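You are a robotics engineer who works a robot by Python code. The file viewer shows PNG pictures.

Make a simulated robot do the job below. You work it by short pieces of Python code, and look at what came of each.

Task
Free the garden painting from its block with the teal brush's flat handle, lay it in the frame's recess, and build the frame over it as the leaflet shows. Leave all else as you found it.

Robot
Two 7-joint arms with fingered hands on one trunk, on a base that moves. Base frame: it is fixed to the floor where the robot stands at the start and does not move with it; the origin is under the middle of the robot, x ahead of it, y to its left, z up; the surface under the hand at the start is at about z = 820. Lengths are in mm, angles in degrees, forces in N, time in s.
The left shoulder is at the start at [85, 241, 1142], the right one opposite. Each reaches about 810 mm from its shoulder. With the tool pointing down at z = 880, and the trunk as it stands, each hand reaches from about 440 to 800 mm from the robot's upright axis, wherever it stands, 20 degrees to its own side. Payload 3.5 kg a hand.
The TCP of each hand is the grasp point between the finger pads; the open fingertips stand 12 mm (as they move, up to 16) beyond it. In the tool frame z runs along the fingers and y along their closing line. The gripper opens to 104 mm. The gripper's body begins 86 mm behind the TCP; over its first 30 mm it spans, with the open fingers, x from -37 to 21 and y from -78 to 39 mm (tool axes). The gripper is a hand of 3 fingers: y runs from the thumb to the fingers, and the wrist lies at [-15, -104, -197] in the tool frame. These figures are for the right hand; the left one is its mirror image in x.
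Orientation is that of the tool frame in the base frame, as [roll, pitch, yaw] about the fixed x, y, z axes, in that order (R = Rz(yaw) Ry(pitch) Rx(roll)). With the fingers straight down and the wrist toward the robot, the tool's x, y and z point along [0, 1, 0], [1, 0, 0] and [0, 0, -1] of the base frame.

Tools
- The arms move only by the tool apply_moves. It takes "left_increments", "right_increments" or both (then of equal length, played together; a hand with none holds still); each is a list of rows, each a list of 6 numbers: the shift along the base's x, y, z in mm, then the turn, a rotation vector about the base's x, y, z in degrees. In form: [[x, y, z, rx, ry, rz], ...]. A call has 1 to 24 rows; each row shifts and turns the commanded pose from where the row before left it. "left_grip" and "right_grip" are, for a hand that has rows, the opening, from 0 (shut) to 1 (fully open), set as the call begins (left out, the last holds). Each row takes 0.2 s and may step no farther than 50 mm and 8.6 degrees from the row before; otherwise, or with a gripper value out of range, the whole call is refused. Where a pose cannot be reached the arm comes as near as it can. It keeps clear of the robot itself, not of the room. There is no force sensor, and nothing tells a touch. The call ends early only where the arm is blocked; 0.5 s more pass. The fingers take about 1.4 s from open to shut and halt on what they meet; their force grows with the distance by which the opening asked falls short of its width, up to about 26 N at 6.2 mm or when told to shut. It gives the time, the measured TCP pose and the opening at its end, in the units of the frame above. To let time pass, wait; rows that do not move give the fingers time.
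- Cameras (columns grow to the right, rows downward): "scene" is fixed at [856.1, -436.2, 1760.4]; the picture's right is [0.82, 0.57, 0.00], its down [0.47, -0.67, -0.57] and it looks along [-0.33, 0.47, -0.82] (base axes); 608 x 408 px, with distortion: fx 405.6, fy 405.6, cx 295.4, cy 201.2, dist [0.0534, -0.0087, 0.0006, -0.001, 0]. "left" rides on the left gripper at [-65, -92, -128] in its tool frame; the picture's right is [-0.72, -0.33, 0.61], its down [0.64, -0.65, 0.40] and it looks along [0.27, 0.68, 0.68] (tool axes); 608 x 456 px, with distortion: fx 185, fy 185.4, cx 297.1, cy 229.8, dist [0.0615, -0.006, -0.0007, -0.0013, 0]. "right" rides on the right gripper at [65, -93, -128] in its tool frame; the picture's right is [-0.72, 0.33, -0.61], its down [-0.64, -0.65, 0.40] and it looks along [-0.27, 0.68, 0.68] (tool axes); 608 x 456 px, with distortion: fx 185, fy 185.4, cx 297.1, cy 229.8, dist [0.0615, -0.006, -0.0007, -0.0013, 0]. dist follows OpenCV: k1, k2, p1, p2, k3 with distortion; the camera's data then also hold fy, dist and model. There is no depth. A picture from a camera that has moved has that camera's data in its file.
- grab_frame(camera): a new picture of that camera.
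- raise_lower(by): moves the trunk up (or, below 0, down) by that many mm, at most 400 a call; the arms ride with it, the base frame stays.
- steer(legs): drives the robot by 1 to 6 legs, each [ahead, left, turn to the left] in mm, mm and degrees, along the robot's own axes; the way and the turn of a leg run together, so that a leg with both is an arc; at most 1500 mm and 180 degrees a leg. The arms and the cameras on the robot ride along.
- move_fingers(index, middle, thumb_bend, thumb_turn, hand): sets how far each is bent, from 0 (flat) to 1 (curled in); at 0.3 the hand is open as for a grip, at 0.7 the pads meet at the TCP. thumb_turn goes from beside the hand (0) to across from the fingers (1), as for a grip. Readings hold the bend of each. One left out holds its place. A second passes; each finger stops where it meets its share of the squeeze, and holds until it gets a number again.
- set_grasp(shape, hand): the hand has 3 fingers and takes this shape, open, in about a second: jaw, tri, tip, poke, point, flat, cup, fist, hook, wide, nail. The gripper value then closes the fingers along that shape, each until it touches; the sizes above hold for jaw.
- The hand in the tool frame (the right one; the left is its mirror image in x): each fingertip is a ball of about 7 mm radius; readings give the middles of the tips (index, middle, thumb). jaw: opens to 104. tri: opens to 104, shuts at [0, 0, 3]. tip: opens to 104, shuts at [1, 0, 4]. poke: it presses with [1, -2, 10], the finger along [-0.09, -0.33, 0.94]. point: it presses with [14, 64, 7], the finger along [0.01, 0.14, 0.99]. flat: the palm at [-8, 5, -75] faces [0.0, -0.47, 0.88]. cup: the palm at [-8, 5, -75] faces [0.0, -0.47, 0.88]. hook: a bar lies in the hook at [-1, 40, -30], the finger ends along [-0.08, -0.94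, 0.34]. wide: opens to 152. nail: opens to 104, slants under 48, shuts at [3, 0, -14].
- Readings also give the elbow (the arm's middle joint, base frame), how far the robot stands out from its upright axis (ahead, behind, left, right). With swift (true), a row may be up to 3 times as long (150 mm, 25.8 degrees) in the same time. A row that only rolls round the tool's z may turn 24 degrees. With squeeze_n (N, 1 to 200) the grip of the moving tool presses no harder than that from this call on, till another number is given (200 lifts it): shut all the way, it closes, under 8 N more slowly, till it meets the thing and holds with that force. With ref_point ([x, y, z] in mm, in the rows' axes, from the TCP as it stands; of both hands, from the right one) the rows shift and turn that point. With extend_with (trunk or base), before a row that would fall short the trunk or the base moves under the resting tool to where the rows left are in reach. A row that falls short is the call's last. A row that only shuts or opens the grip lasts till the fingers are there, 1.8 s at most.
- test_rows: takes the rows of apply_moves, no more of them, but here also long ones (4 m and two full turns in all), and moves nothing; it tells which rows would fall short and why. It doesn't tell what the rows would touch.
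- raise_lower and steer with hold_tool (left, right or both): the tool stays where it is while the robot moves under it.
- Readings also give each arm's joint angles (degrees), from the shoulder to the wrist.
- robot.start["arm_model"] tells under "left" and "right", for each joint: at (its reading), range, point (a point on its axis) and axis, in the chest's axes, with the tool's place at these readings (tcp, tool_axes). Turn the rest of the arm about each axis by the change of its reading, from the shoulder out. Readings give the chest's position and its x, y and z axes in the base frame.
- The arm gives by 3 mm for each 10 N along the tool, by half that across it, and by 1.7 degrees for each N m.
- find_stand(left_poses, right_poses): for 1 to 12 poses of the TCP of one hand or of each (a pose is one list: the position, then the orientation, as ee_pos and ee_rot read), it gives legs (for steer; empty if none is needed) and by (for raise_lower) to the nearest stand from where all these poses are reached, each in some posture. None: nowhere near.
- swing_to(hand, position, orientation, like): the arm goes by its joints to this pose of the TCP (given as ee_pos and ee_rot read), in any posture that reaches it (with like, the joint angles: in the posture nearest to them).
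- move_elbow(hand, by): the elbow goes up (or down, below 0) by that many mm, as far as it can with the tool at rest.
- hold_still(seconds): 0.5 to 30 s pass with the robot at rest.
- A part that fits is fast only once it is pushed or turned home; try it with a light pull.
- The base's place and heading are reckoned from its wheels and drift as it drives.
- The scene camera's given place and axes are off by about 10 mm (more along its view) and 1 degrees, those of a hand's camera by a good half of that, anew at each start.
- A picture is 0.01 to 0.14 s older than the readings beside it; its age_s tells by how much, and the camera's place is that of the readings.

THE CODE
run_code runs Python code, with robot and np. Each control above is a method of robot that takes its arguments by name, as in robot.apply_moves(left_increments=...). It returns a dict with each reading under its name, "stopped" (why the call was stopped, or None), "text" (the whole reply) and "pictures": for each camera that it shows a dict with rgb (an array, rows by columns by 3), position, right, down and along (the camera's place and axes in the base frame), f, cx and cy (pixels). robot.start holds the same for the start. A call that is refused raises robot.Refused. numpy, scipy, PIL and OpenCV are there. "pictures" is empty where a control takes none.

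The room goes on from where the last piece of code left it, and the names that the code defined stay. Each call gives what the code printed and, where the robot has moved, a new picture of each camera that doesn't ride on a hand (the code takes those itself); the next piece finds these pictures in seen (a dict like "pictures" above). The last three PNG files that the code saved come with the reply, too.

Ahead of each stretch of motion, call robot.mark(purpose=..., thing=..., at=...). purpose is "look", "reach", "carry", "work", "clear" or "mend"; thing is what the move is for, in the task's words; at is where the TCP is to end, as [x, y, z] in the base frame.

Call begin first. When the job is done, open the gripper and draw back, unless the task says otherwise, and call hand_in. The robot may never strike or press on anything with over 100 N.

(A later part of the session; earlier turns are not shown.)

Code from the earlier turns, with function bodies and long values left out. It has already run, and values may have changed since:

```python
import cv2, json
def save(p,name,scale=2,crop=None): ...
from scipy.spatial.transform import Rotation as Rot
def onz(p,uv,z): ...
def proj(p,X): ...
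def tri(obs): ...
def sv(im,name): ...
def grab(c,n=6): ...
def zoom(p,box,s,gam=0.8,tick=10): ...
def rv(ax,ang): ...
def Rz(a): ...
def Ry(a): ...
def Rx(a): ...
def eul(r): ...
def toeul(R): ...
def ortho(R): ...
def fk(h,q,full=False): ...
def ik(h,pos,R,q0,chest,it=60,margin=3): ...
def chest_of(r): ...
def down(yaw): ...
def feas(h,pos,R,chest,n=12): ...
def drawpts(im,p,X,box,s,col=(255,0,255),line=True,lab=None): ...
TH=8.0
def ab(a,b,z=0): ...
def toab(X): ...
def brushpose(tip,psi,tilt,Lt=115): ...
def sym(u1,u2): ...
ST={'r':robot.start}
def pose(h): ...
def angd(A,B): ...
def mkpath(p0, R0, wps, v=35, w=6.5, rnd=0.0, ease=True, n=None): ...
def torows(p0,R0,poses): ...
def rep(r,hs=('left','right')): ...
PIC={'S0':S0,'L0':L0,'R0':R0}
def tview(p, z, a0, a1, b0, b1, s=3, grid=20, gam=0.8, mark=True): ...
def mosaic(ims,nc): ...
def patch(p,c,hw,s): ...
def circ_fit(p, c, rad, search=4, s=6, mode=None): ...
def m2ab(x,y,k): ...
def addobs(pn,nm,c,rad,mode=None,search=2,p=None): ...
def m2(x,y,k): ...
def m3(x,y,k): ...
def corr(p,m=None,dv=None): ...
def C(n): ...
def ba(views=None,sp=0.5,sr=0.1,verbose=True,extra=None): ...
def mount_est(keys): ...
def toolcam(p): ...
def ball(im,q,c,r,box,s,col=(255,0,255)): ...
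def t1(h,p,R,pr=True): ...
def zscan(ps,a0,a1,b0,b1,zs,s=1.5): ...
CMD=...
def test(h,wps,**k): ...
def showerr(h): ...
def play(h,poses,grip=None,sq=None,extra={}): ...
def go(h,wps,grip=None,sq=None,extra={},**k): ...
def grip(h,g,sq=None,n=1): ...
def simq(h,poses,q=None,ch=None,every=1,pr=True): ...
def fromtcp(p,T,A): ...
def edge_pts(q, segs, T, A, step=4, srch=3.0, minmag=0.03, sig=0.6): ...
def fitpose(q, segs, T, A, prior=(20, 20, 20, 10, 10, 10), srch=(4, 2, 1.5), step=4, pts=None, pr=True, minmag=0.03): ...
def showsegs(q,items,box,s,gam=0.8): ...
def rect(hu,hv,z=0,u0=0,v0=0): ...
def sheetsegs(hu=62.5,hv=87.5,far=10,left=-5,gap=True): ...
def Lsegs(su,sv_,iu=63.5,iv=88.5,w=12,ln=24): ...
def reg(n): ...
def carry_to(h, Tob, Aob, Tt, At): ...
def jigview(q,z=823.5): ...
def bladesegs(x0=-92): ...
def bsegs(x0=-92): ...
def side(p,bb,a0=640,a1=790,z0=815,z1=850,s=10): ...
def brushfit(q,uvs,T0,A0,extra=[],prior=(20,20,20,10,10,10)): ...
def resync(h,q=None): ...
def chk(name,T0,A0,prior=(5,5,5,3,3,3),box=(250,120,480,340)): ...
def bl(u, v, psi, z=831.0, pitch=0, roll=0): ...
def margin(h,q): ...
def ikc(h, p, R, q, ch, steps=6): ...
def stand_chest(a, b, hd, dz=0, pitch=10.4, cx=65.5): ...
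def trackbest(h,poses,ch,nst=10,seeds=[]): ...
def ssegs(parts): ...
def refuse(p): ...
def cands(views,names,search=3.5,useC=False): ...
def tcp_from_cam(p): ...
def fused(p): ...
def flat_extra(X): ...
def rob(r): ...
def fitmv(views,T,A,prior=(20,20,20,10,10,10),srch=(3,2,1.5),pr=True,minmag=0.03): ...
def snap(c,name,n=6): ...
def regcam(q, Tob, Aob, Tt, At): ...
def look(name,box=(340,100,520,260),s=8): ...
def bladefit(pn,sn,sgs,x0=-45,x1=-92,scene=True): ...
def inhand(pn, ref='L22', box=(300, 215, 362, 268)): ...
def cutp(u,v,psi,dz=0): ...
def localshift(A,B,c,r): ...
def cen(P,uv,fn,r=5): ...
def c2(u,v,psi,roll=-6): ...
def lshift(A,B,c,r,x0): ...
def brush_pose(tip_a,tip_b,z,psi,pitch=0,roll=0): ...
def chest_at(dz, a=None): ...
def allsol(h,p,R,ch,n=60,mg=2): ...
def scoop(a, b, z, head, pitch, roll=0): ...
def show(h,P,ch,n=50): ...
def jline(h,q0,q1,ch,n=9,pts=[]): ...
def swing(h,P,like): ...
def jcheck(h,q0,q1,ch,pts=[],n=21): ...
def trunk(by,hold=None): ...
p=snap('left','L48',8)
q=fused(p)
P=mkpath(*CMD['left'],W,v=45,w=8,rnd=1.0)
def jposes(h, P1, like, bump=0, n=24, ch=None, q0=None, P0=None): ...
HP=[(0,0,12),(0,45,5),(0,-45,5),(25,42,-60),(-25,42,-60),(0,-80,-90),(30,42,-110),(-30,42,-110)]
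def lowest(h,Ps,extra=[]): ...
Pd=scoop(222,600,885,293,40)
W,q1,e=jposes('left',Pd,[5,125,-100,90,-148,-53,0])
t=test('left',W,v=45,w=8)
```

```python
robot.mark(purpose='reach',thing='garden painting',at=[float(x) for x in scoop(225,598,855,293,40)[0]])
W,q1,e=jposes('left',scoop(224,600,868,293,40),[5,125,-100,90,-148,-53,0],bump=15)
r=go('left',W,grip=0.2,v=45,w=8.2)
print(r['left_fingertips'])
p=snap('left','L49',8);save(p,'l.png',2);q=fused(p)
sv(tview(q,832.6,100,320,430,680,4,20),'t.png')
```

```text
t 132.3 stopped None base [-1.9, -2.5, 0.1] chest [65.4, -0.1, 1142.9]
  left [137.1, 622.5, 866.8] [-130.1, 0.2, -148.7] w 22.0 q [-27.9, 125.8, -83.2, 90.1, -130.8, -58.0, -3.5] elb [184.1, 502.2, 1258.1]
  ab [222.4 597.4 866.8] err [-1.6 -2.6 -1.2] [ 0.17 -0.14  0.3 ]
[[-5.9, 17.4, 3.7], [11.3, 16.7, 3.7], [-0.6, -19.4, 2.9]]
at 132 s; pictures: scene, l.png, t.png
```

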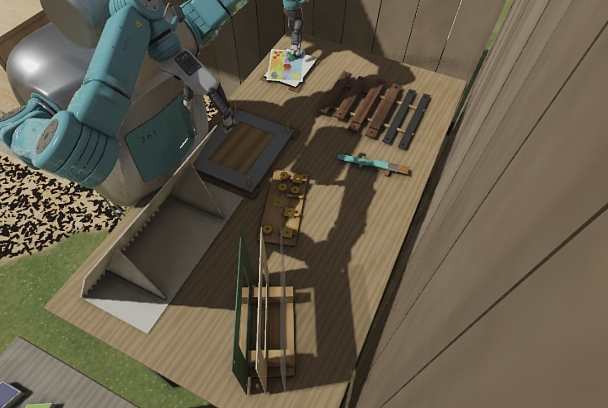

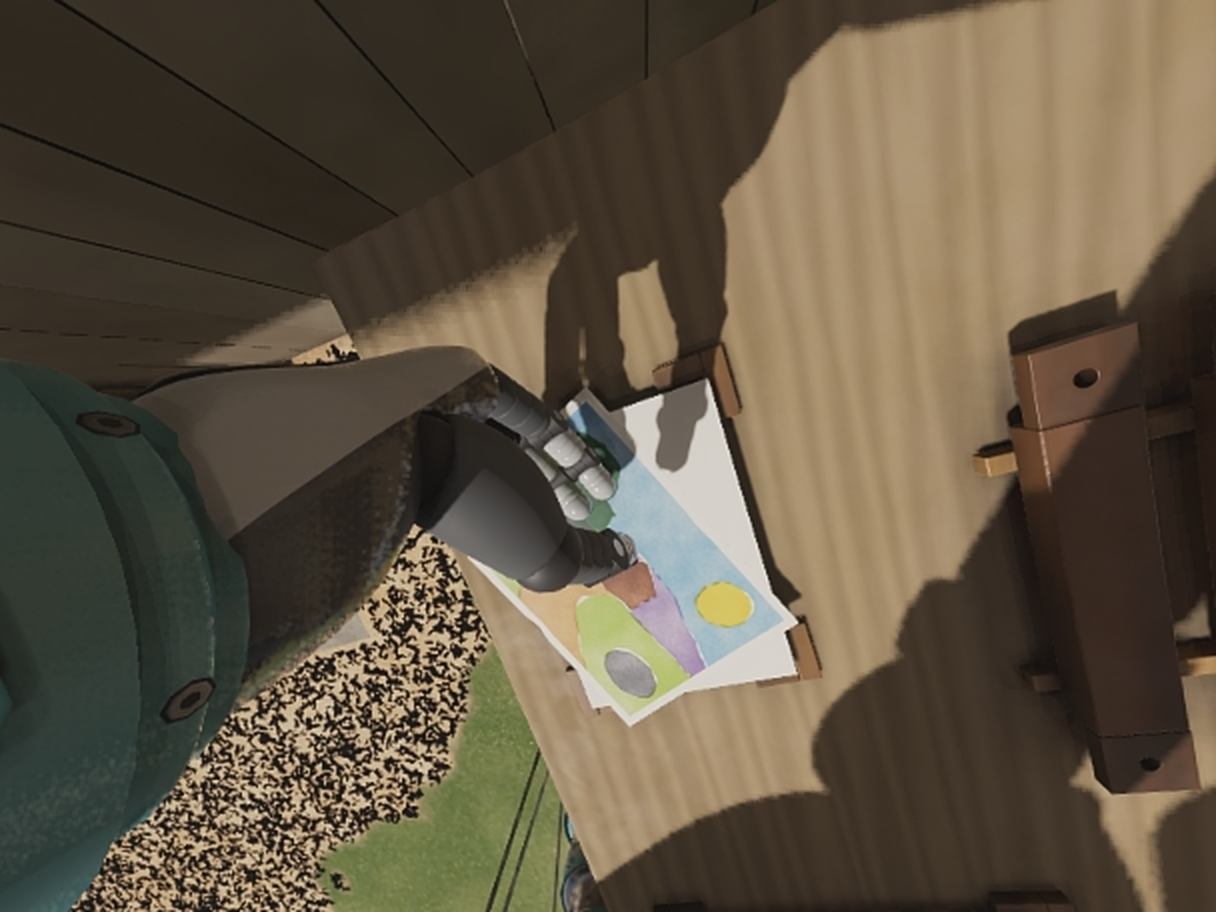

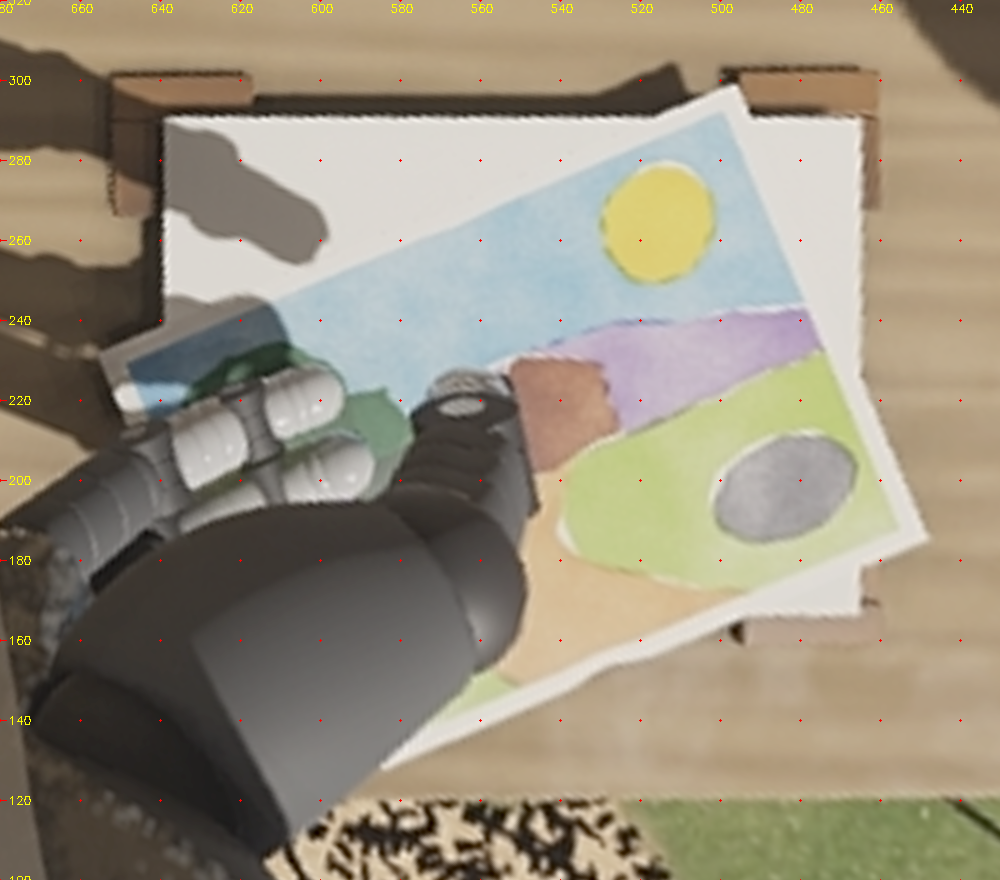

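```python
for n in ['L49','L44','L39']:
    q=fused(PIC[n]);o=[]
    for b0 in range(380,760,40):
        X,U_,N,I=edge_pts(q,[((114,b0,819.8),(114,b0+40,819.8))],np.zeros(3),Rz(TH),4,6,0.1)
        if len(X)>6: o.append((b0+20,round(float(np.median([toab(onz(q,u,819.8).ravel())[0] for u in U_])),1)))
    print(n,o)
q=fused(PIC['L49']);sv(tview(q,819.8,80,200,380,680,4,20),'t.png')
TS,AS=fitmv([(fused(PIC['L45']),ssegs([('L',-60,-15),('L',30,60),('N',20,85),('F',70,85)]),2,.3),(q,ssegs([('R',-60,-35),('N',-85,-55),('N',25,50)]),2,.3)],ab(209,552,832.6),Rz(TH+22.9),prior=(5,5,.01,.01,.01,3))
```

```text
L49 [(400, 111.4), (440, 111.1), (480, 110.7), (520, 110.7), (560, 110.0), (720, 109.3)]
L44 []
L39 [(400, 111.1), (440, 111.1), (560, 109.6), (600, 110.1), (640, 110.2), (680, 110.2), (720, 110.1)]
fit [208.96 552.1  832.6 ] rpy [0.0, -0.0, 22.77] sd [0.09 0.11 0.01 0.01 0.01 0.09]
     [-0.42, -0.11, -1.34, 0.3, 0.04, 0.22, 0.04, -0.61]
     [0.5, -0.11, -0.1, 0.1, 0.49, 0.41]
at 132 s; pictures: t.png
```

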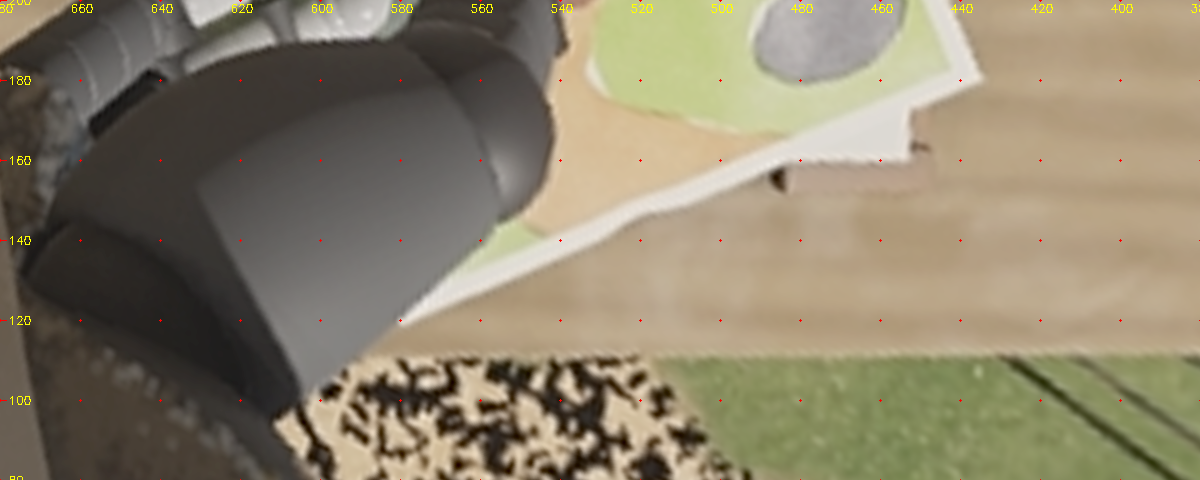

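```python
P0=scoop(229,602,855.0,293,40)
T1,A1=ab(189,556,832.6),Rz(TH+43)
D=A1@AS.T;P1=(T1+D@(P0[0]-TS),D@P0[1]);print(np.round(toab(P1[0]),1))
t=test('left',[P0,P1],v=7,w=3.5)
if 'every row' in t['text']:
    robot.mark(purpose='work',thing='garden painting',at=[float(x) for x in P1[0]])
    r=go('left',[P0],v=6);print(r['left_fingertips'])
    p=snap('left','L50',8);q=fused(p);sv(tview(q,832.6,140,320,500,680,5,20),'a.png')
```

```text
[190.5 609.7 855. ]
10 every row is in reach
t 133.8 stopped None base [-1.9, -2.5, 0.1] chest [65.0, -1.0, 1142.4]
  left [141.7, 626.7, 857.3] [-130.5, -0.2, -148.9] w 21.7 q [-29.5, 124.6, -80.7, 88.3, -131.5, -57.0, -1.9] elb [183.2, 506.4, 1252.2]
  ab [227.5 600.9 857.3] err [-1.5 -1.1  2.3] [0.38 0.38 0.1 ]
[[-5.9, 17.4, 3.7], [11.0, 13.5, 2.6], [-0.6, -19.4, 2.9]]
at 134 s; pictures: scene, a.png
```

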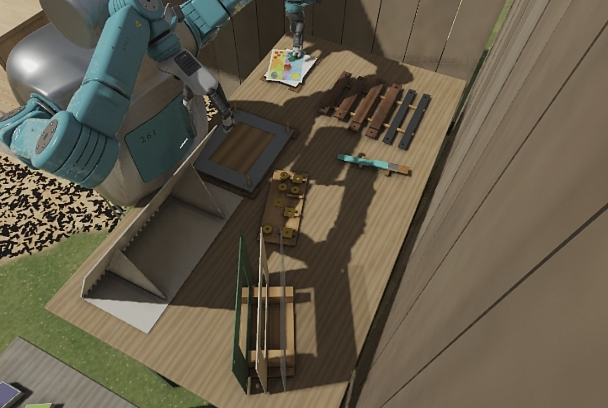

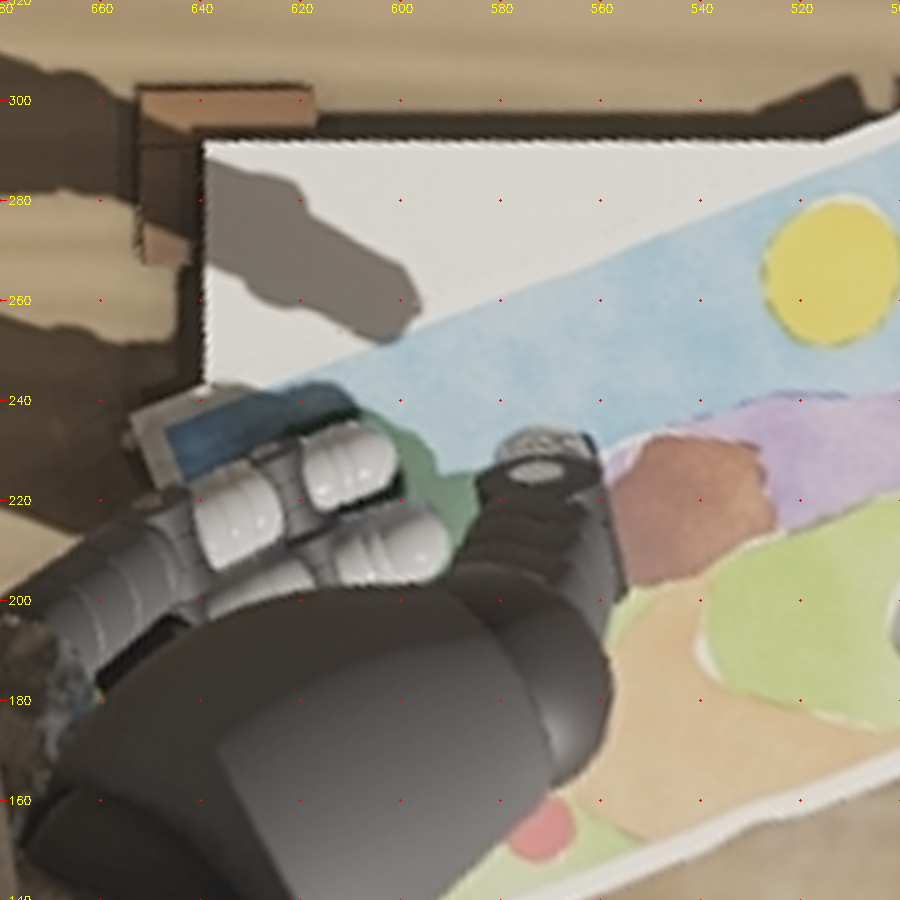

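```python
ims=[]
for n in ['L49','L50']:
    q=fused(PIC[n]);T,A=q['TA'];im=zoom(q,(240,180,340,300),6,0.9)
    for tp in PIC[n]['tips']:
        X=T+A@np.array(tp);w=(proj(q,X[None])[0]-np.array([240,180]))*6;cv2.circle(im,(int(w[0]),int(w[1])),3,(255,0,0),-1);print(n,np.round(toab(X),1))
    ims.append(im)
sv(np.hstack(ims),'a.png')
snap('scene','S20',12);sv(zoom(PIC['S20'],(255,20,335,95),10),'b.png')
print(ST['r']['left_bend'])
```

```text
L49 [225.2 607.9 851.9]
L49 [209.6 600.6 852.4]
L49 [229.4 584.5 880.6]
L50 [230.3 611.3 841.5]
L50 [215.4 603.1 845.2]
L50 [234.6 587.8 870. ]
[0.62, 0.66, 0.61, 1.0]
at 134 s; pictures: a.png, b.png
```

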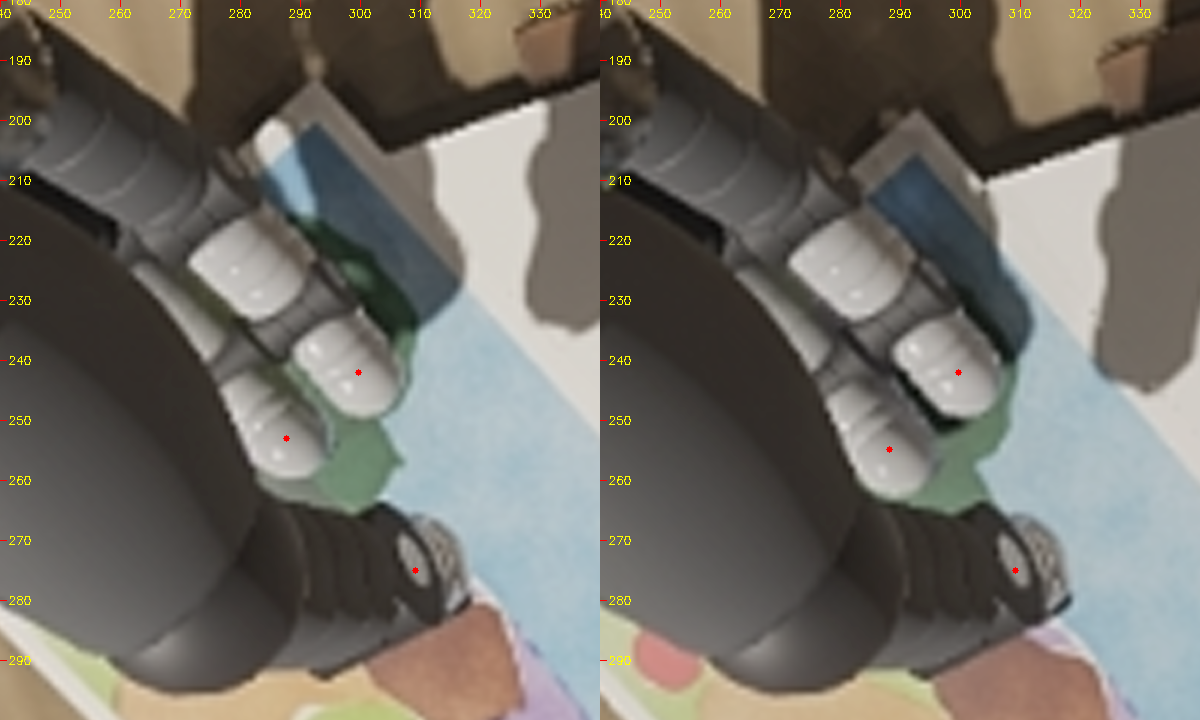

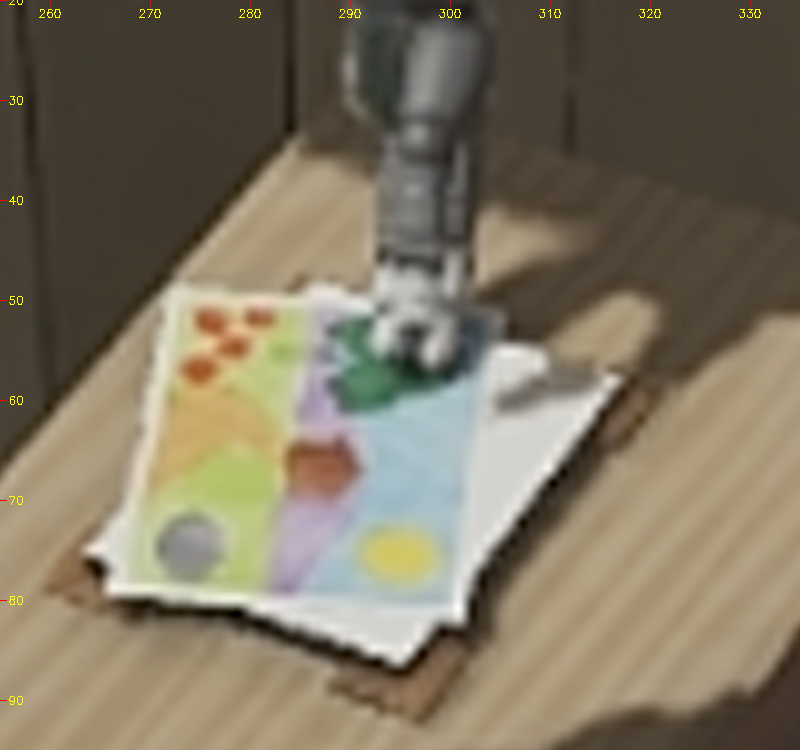

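```python
P1b=(P1[0]+ab(0,0,1.5),P1[1])
r=go('left',[(CMD['left'][0]+ab(-3,0.5,1.5),None),P1b],v=7,w=3.5);print(r['left_fingertips'])
p=snap('left','L51',8);q=fused(p);sv(tview(q,832.6,60,320,430,700,3.6,20),'a.png')
snap('scene','S21',12);sv(zoom(PIC['S21'],(245,20,335,95),9),'b.png')
```

```text
t 135.9 stopped None base [-1.9, -2.5, 0.1] chest [65.3, -0.4, 1143.7]
  left [104.9, 630.8, 861.0] [-130.4, 0.1, -128.9] w 22.0 q [-26.2, 122.5, -90.1, 93.2, -121.9, -58.4, 3.4] elb [168.3, 508.4, 1250.9]
  ab [191.7 610.1 861. ] err [1.1 0.3 4.5] [ 0.36  0.2  -0.13]
[[-5.9, 17.4, 3.7], [11.2, 16.5, 4.3], [-0.6, -19.4, 2.9]]
at 136 s; pictures: scene, a.png, b.png
```

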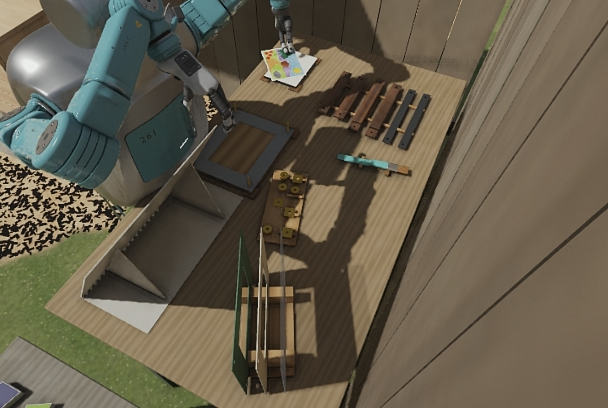

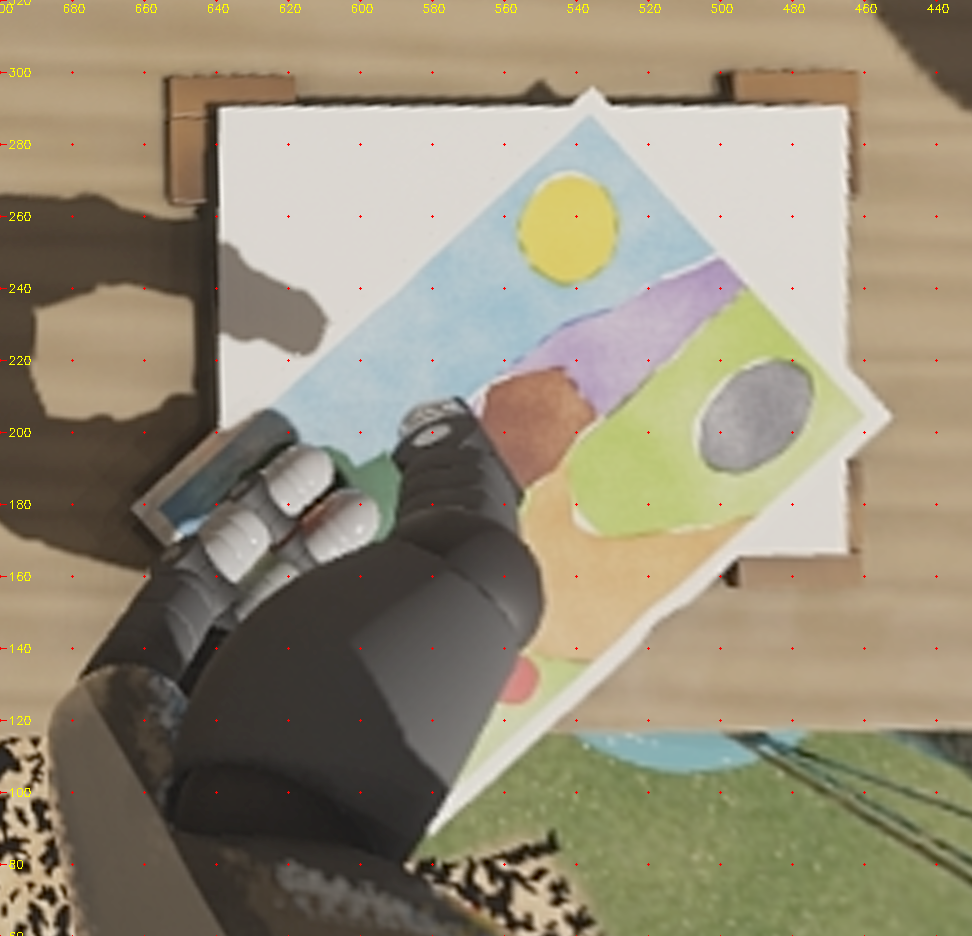

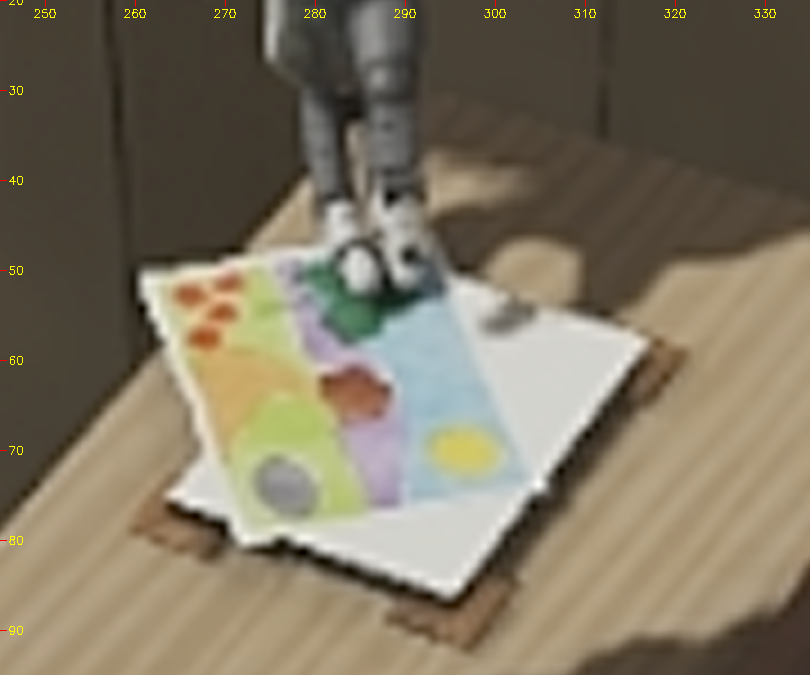

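```python
TS,AS=fitmv([(q,ssegs([('R',-60,-45),('N',-40,-12),('N',20,70)]),2,.3),(q,[((56.5,-80,0),(56.5,30,0)),((-55,-81.5,0),(55,-81.5,0))],2,.3)],ab(191.5,558,832.6),Rz(TH+42.3),prior=(5,5,.01,.01,.01,3))
def at_tip(R,X,tp): return (X-R@np.array(tp),R)
def corner_pose(s,d,z,pitch,tp=(-5.9,17.4,3.7)):
    X=TS+AS@np.array([-62.5+s,87.5-d,0]);X[2]=z;yaw=toeul(AS)[2]-TH
    return at_tip(scoop(0,0,0,yaw-90,pitch)[1],X,tp)
W=[(CMD['left'][0]+ab(0,0,16),None),corner_pose(26,-16,856,34),corner_pose(23,-20,821,12)]
t=test('left',W+[corner_pose(23,0,821,12),corner_pose(23,9,828,12)],v=22,w=5)
if 'every row' in t['text']:
    robot.mark(purpose='reach',thing='garden painting',at=[float(x) for x in corner_pose(23,9,828,12)[0]])
    r=go('left',W,v=22,w=5,rnd=0.4);print(r['left_fingertips'])
    p=snap('left','L52',8);q=fused(p);save(p,'l.png',2);sv(tview(q,832.6,60,320,430,700,3.6,20),'a.png')
    snap('scene','S22',12);sv(zoom(PIC['S22'],(235,20,335,95),9),'b.png')
```

```text
fit [191.93 558.34 832.6 ] rpy [-0.0, -0.0, 42.3] sd [0.09 0.09 0.01 0.01 0.01 0.1 ]
     [0.37, -0.26, -0.34, -0.06, 0.54, 0.35]
     [-0.0, -0.02]
13 every row is in reach
t 138.5 stopped None base [-1.9, -2.5, 0.1] chest [65.7, 0.0, 1143.1]
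  left [-0.8, 612.8, 837.2] [-101.9, 0.1, -129.9] w 22.8 q [-19.6, 84.1, -120.1, 52.6, -106.9, -104.6, -3.1] elb [46.8, 536.0, 1100.8]
  ab [ 84.5 606.9 837.2] err [-1.5 -0.3 -1.6] [-0.01 -0.14 -0.2 ]
[[-5.9, 17.4, 3.7], [11.1, 17.6, 4.2], [-0.6, -19.4, 2.9]]
at 138 s; pictures: scene, l.png, a.png, b.png
```

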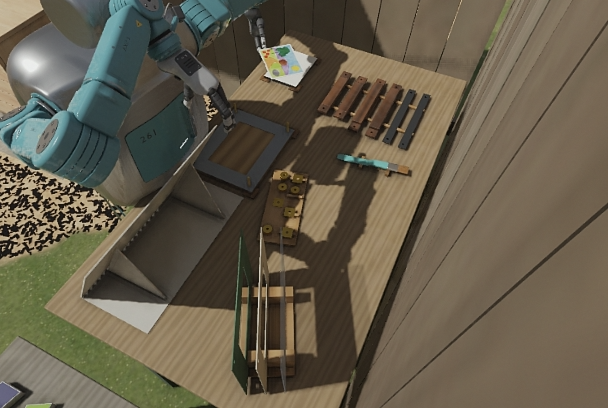

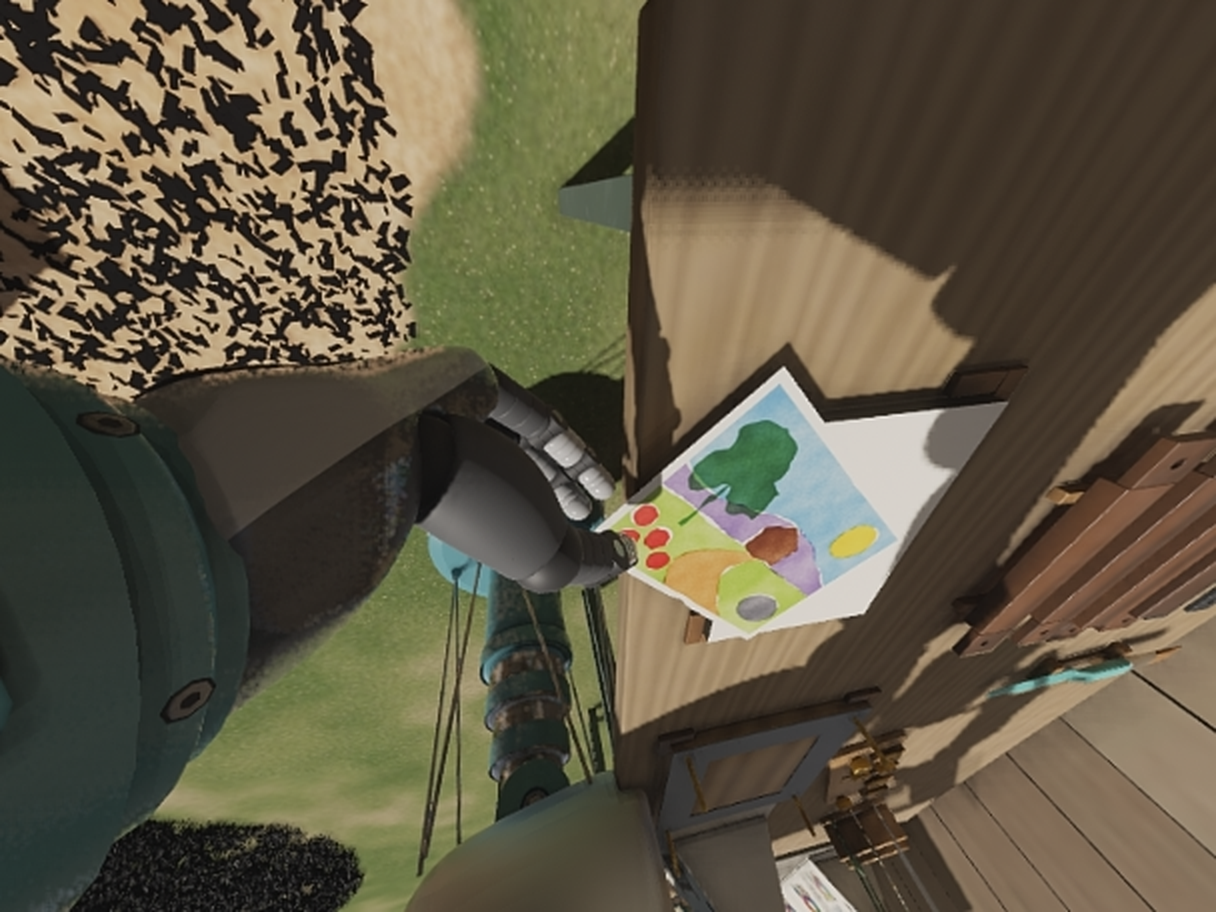

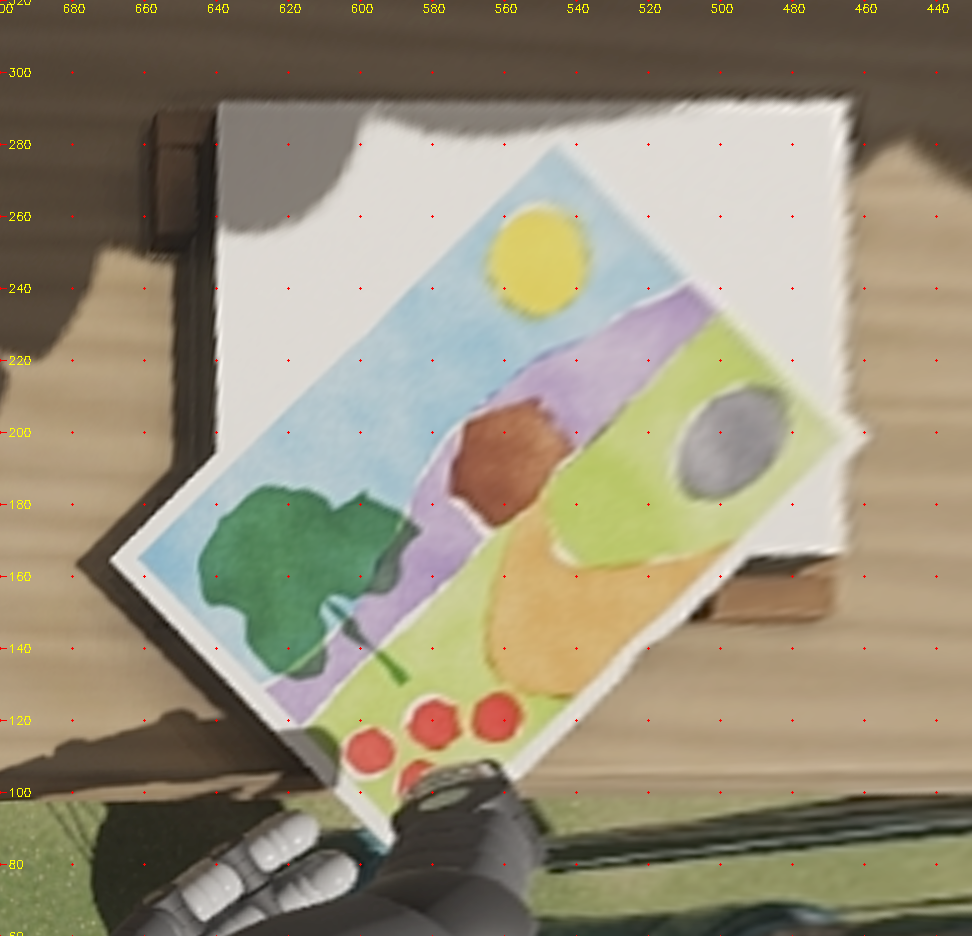

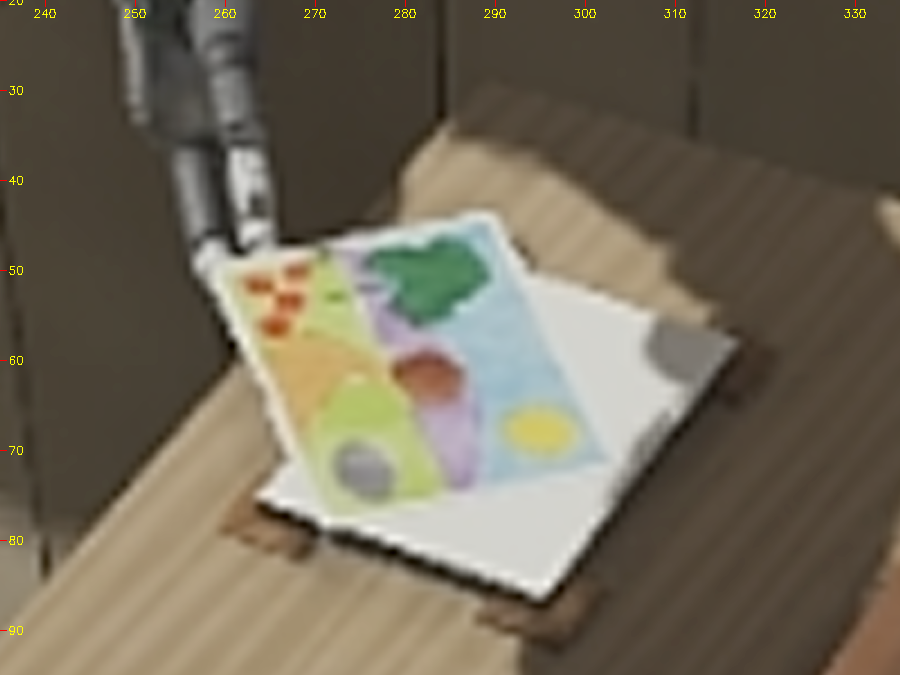

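```python
qs=fused(PIC['S22'])
sg=[((56.5,-80,0),(56.5,80,0)),((-55,-81.5,0),(55,-81.5,0)),((-30,81.5,0),(55,81.5,0)),((-25,87.5,0),(60,87.5,0)),((62.5,50,0),(62.5,85,0)),((-62.5,20,0),(-62.5,55,0)),((-56.5,-80,0),(-56.5,-25,0))]
TS,AS=fitmv([(q,sg,2,.3)],ab(181,565,832.6),Rz(TH+44.5),prior=(5,5,.01,.01,.01,3))
T2,A2=fitmv([(q,sg,2,.3),(qs,sg[:2]+[((-55,87.5,0),(60,87.5,0)),((-62.5,20,0),(-62.5,85,0))],3,.15)],TS,AS,prior=(5,5,3,3,3,3))
sv(showsegs(q,[(rect(62.5,87.5)+rect(56.5,81.5),TS,AS)],np.array((270,170,460,330)),6),'a.png')
print(np.round(toab(TS+AS@np.array([-62.5,87.5,0])),1))
T,A=q['TA']
for tp in PIC['L52']['tips']: print(np.round((T+A@np.array(tp)-TS)@AS-np.array([-62.5,87.5,0]),1),np.round(toab(T+A@np.array(tp)),1))
```

```text
fit [182.07 564.48 832.6 ] rpy [-0.0, -0.0, 44.54] sd [0.09 0.09 0.01 0.01 0.01 0.09]
     [-0.06, -0.14, 0.22, -0.06, 1.19, -0.53, 0.53]
fit [181.5  564.69 832.97] rpy [-0.05, -0.39, 44.51] sd [0.12 0.1  0.11 0.11 0.12 0.09]
     [-0.16, 0.07, 0.15, -0.21, 1.19, -0.68, 0.36]
     [0.2, 0.08, -0.02, 0.26]
[ 76.1 583.  832.6]
[ 29.8   9.4 -12.4] [ 90.8 610.6 820.2]
[ 12.8   9.7 -12.8] [ 78.5 598.9 819.8]
[24.2  2.9 23.7] [ 91.4 602.  856.3]
at 138 s; pictures: a.png
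```

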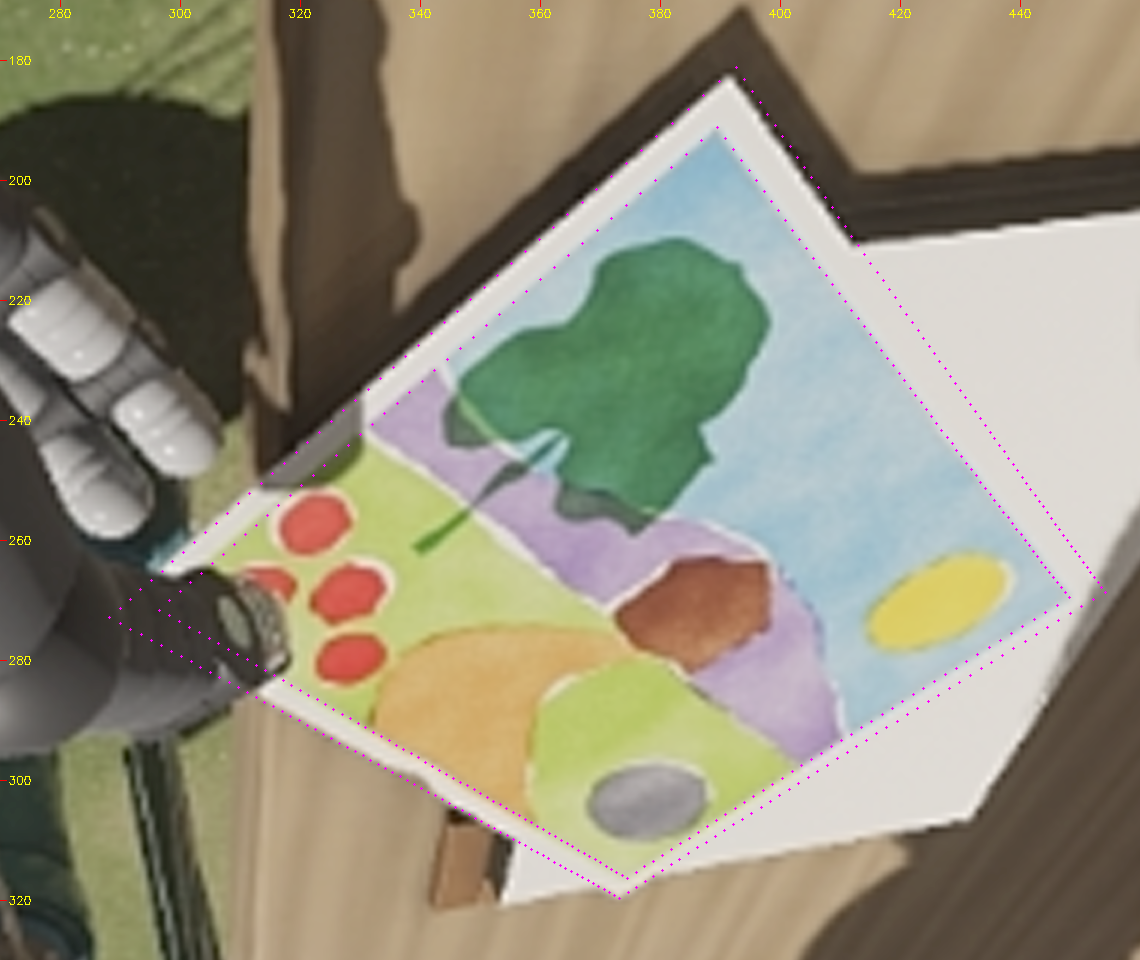

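```python
Pp=corner_pose(26,11,817.6,12);Pp=(Pp[0]+ab(1.2,0.3,1.2),Pp[1]);print(np.round(toab(Pp[0]),1))
r=go('left',[Pp],v=7,w=3);print(r['left_fingertips'])
p=snap('left','L53',8);q=fused(p)
T2,A2=fitmv([(q,sg,2,.3)],TS,AS,prior=(5,5,.01,.01,.01,3))
T,A=q['TA']
for tp in p['tips']: print(np.round((T+A@np.array(tp)-T2)@A2-np.array([-62.5,87.5,0]),1),np.round(toab(T+A@np.array(tp)),1))
sv(showsegs(q,[(rect(62.5,87.5),T2,A2)],np.array((260,160,450,320)),6),'a.png')
```

```text
[ 99.4 589.6 836.6]
t 139.9 stopped None base [-2.0, -2.5, 0.1] chest [64.6, 0.1, 1143.6]
  left [12.8, 598.0, 835.0] [-102.4, -0.4, -127.3] w 22.8 q [-15.8, 89.6, -117.5, 63.4, -112.0, -98.3, -4.9] elb [63.2, 543.6, 1120.0]
  ab [ 95.9 590.4 835. ] err [-3.5  0.8 -1.6] [0.   0.57 0.16]
[[-5.3, 16.5, 3.8], [11.1, 17.6, 4.2], [-0.6, -19.4, 2.9]]
fit [181.69 564.45 832.6 ] rpy [-0.0, -0.0, 44.91] sd [0.08 0.08 0.01 0.01 0.01 0.07]
     [-0.06, 0.1, 0.17, -0.26, 1.21, -0.4, 0.65]
[ 25.7  -8.9 -13.3] [100.1 594.1 819.3]
[  9.3  -9.  -14.3] [ 88.6 582.5 818.3]
[ 21.2 -15.8  22. ] [101.8 586.1 854.6]
at 140 s; pictures: scene, a.png
```

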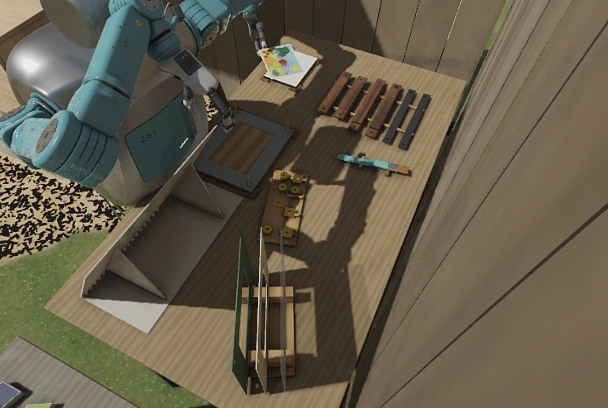

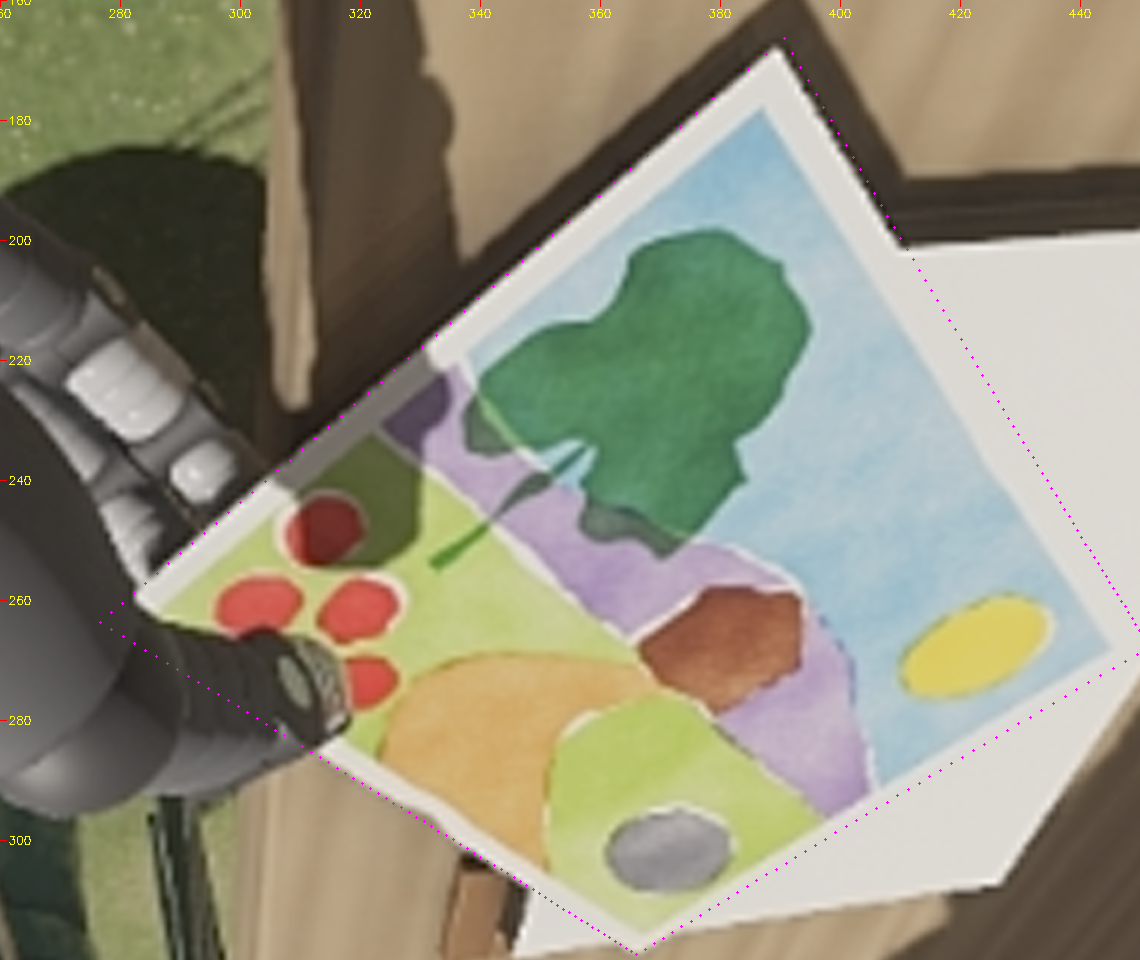

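```python
r=grip('left',0.0,sq=14);r=robot.hold_still(seconds=0.5);ST['r']=r;rep(r,('left',));showerr('left');print(r['left_fingertips'])
p=snap('left','L54',8);q=fused(p)
T2,A2=fitmv([(q,sg,2,.3)],T2,A2,prior=(5,5,3,3,3,3))
T,A=q['TA']
for tp in p['tips']: print(np.round((T+A@np.array(tp)-T2)@A2-np.array([-62.5,87.5,0]),1),np.round(toab(T+A@np.array(tp)),1))
sv(showsegs(q,[(rect(62.5,87.5),T2,A2)],np.array((260,160,450,320)),6),'a.png')
snap('scene','S23',12);sv(zoom(PIC['S23'],(235,20,335,95),9),'b.png')
```

```text
t 142.2 stopped None base [-1.9, -2.5, 0.1] chest [65.7, -0.7, 1142.4]
  left [15.3, 599.1, 836.2] [-101.9, -0.3, -127.1] w 0.0 q [-15.8, 89.5, -117.4, 63.4, -111.8, -98.8, -4.8] elb [61.6, 541.5, 1119.4]
  ab [ 98.5 591.1 836.2] err [-0.9  1.6 -0.4] [-0.28  0.14  0.36]
  tips [[-8.2, 0.8, 3.7], [9.3, 0.2, 3.9], [-1.0, -7.3, 3.6]] bend [0.71, 0.71, 0.7, 1.0]
t 142.8 stopped None base [-1.9, -2.5, 0.1] chest [65.7, -0.7, 1142.4]
  left [15.3, 599.0, 836.2] [-101.9, -0.3, -127.1] w 0.0 q [-15.8, 89.5, -117.4, 63.4, -111.8, -98.7, -4.9] elb [61.6, 541.5, 1119.4]
  ab [ 98.5 591.  836.2] err [-0.9  1.5 -0.4] [-0.28  0.14  0.36]
[[-10.2, 0.6, 4.0], [9.3, 0.2, 3.9], [-1.0, -7.3, 3.6]]
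fit [184.13 566.04 832.16] rpy [-1.12, 4.11, 44.61] sd [0.51 0.33 0.51 0.37 0.36 0.28]
     [0.18, -0.04, -0.36, -0.0, -0.04, -0.66, 0.08]
[ 29.7 -14.2   2.2] [109.3 595.3 835.3]
[ 10.2 -14.2   1.3] [ 95.5 581.5 835.8]
[ 20.  -15.6   9.3] [103.7 587.9 843.1]
at 143 s; pictures: scene, a.png, b.png
```

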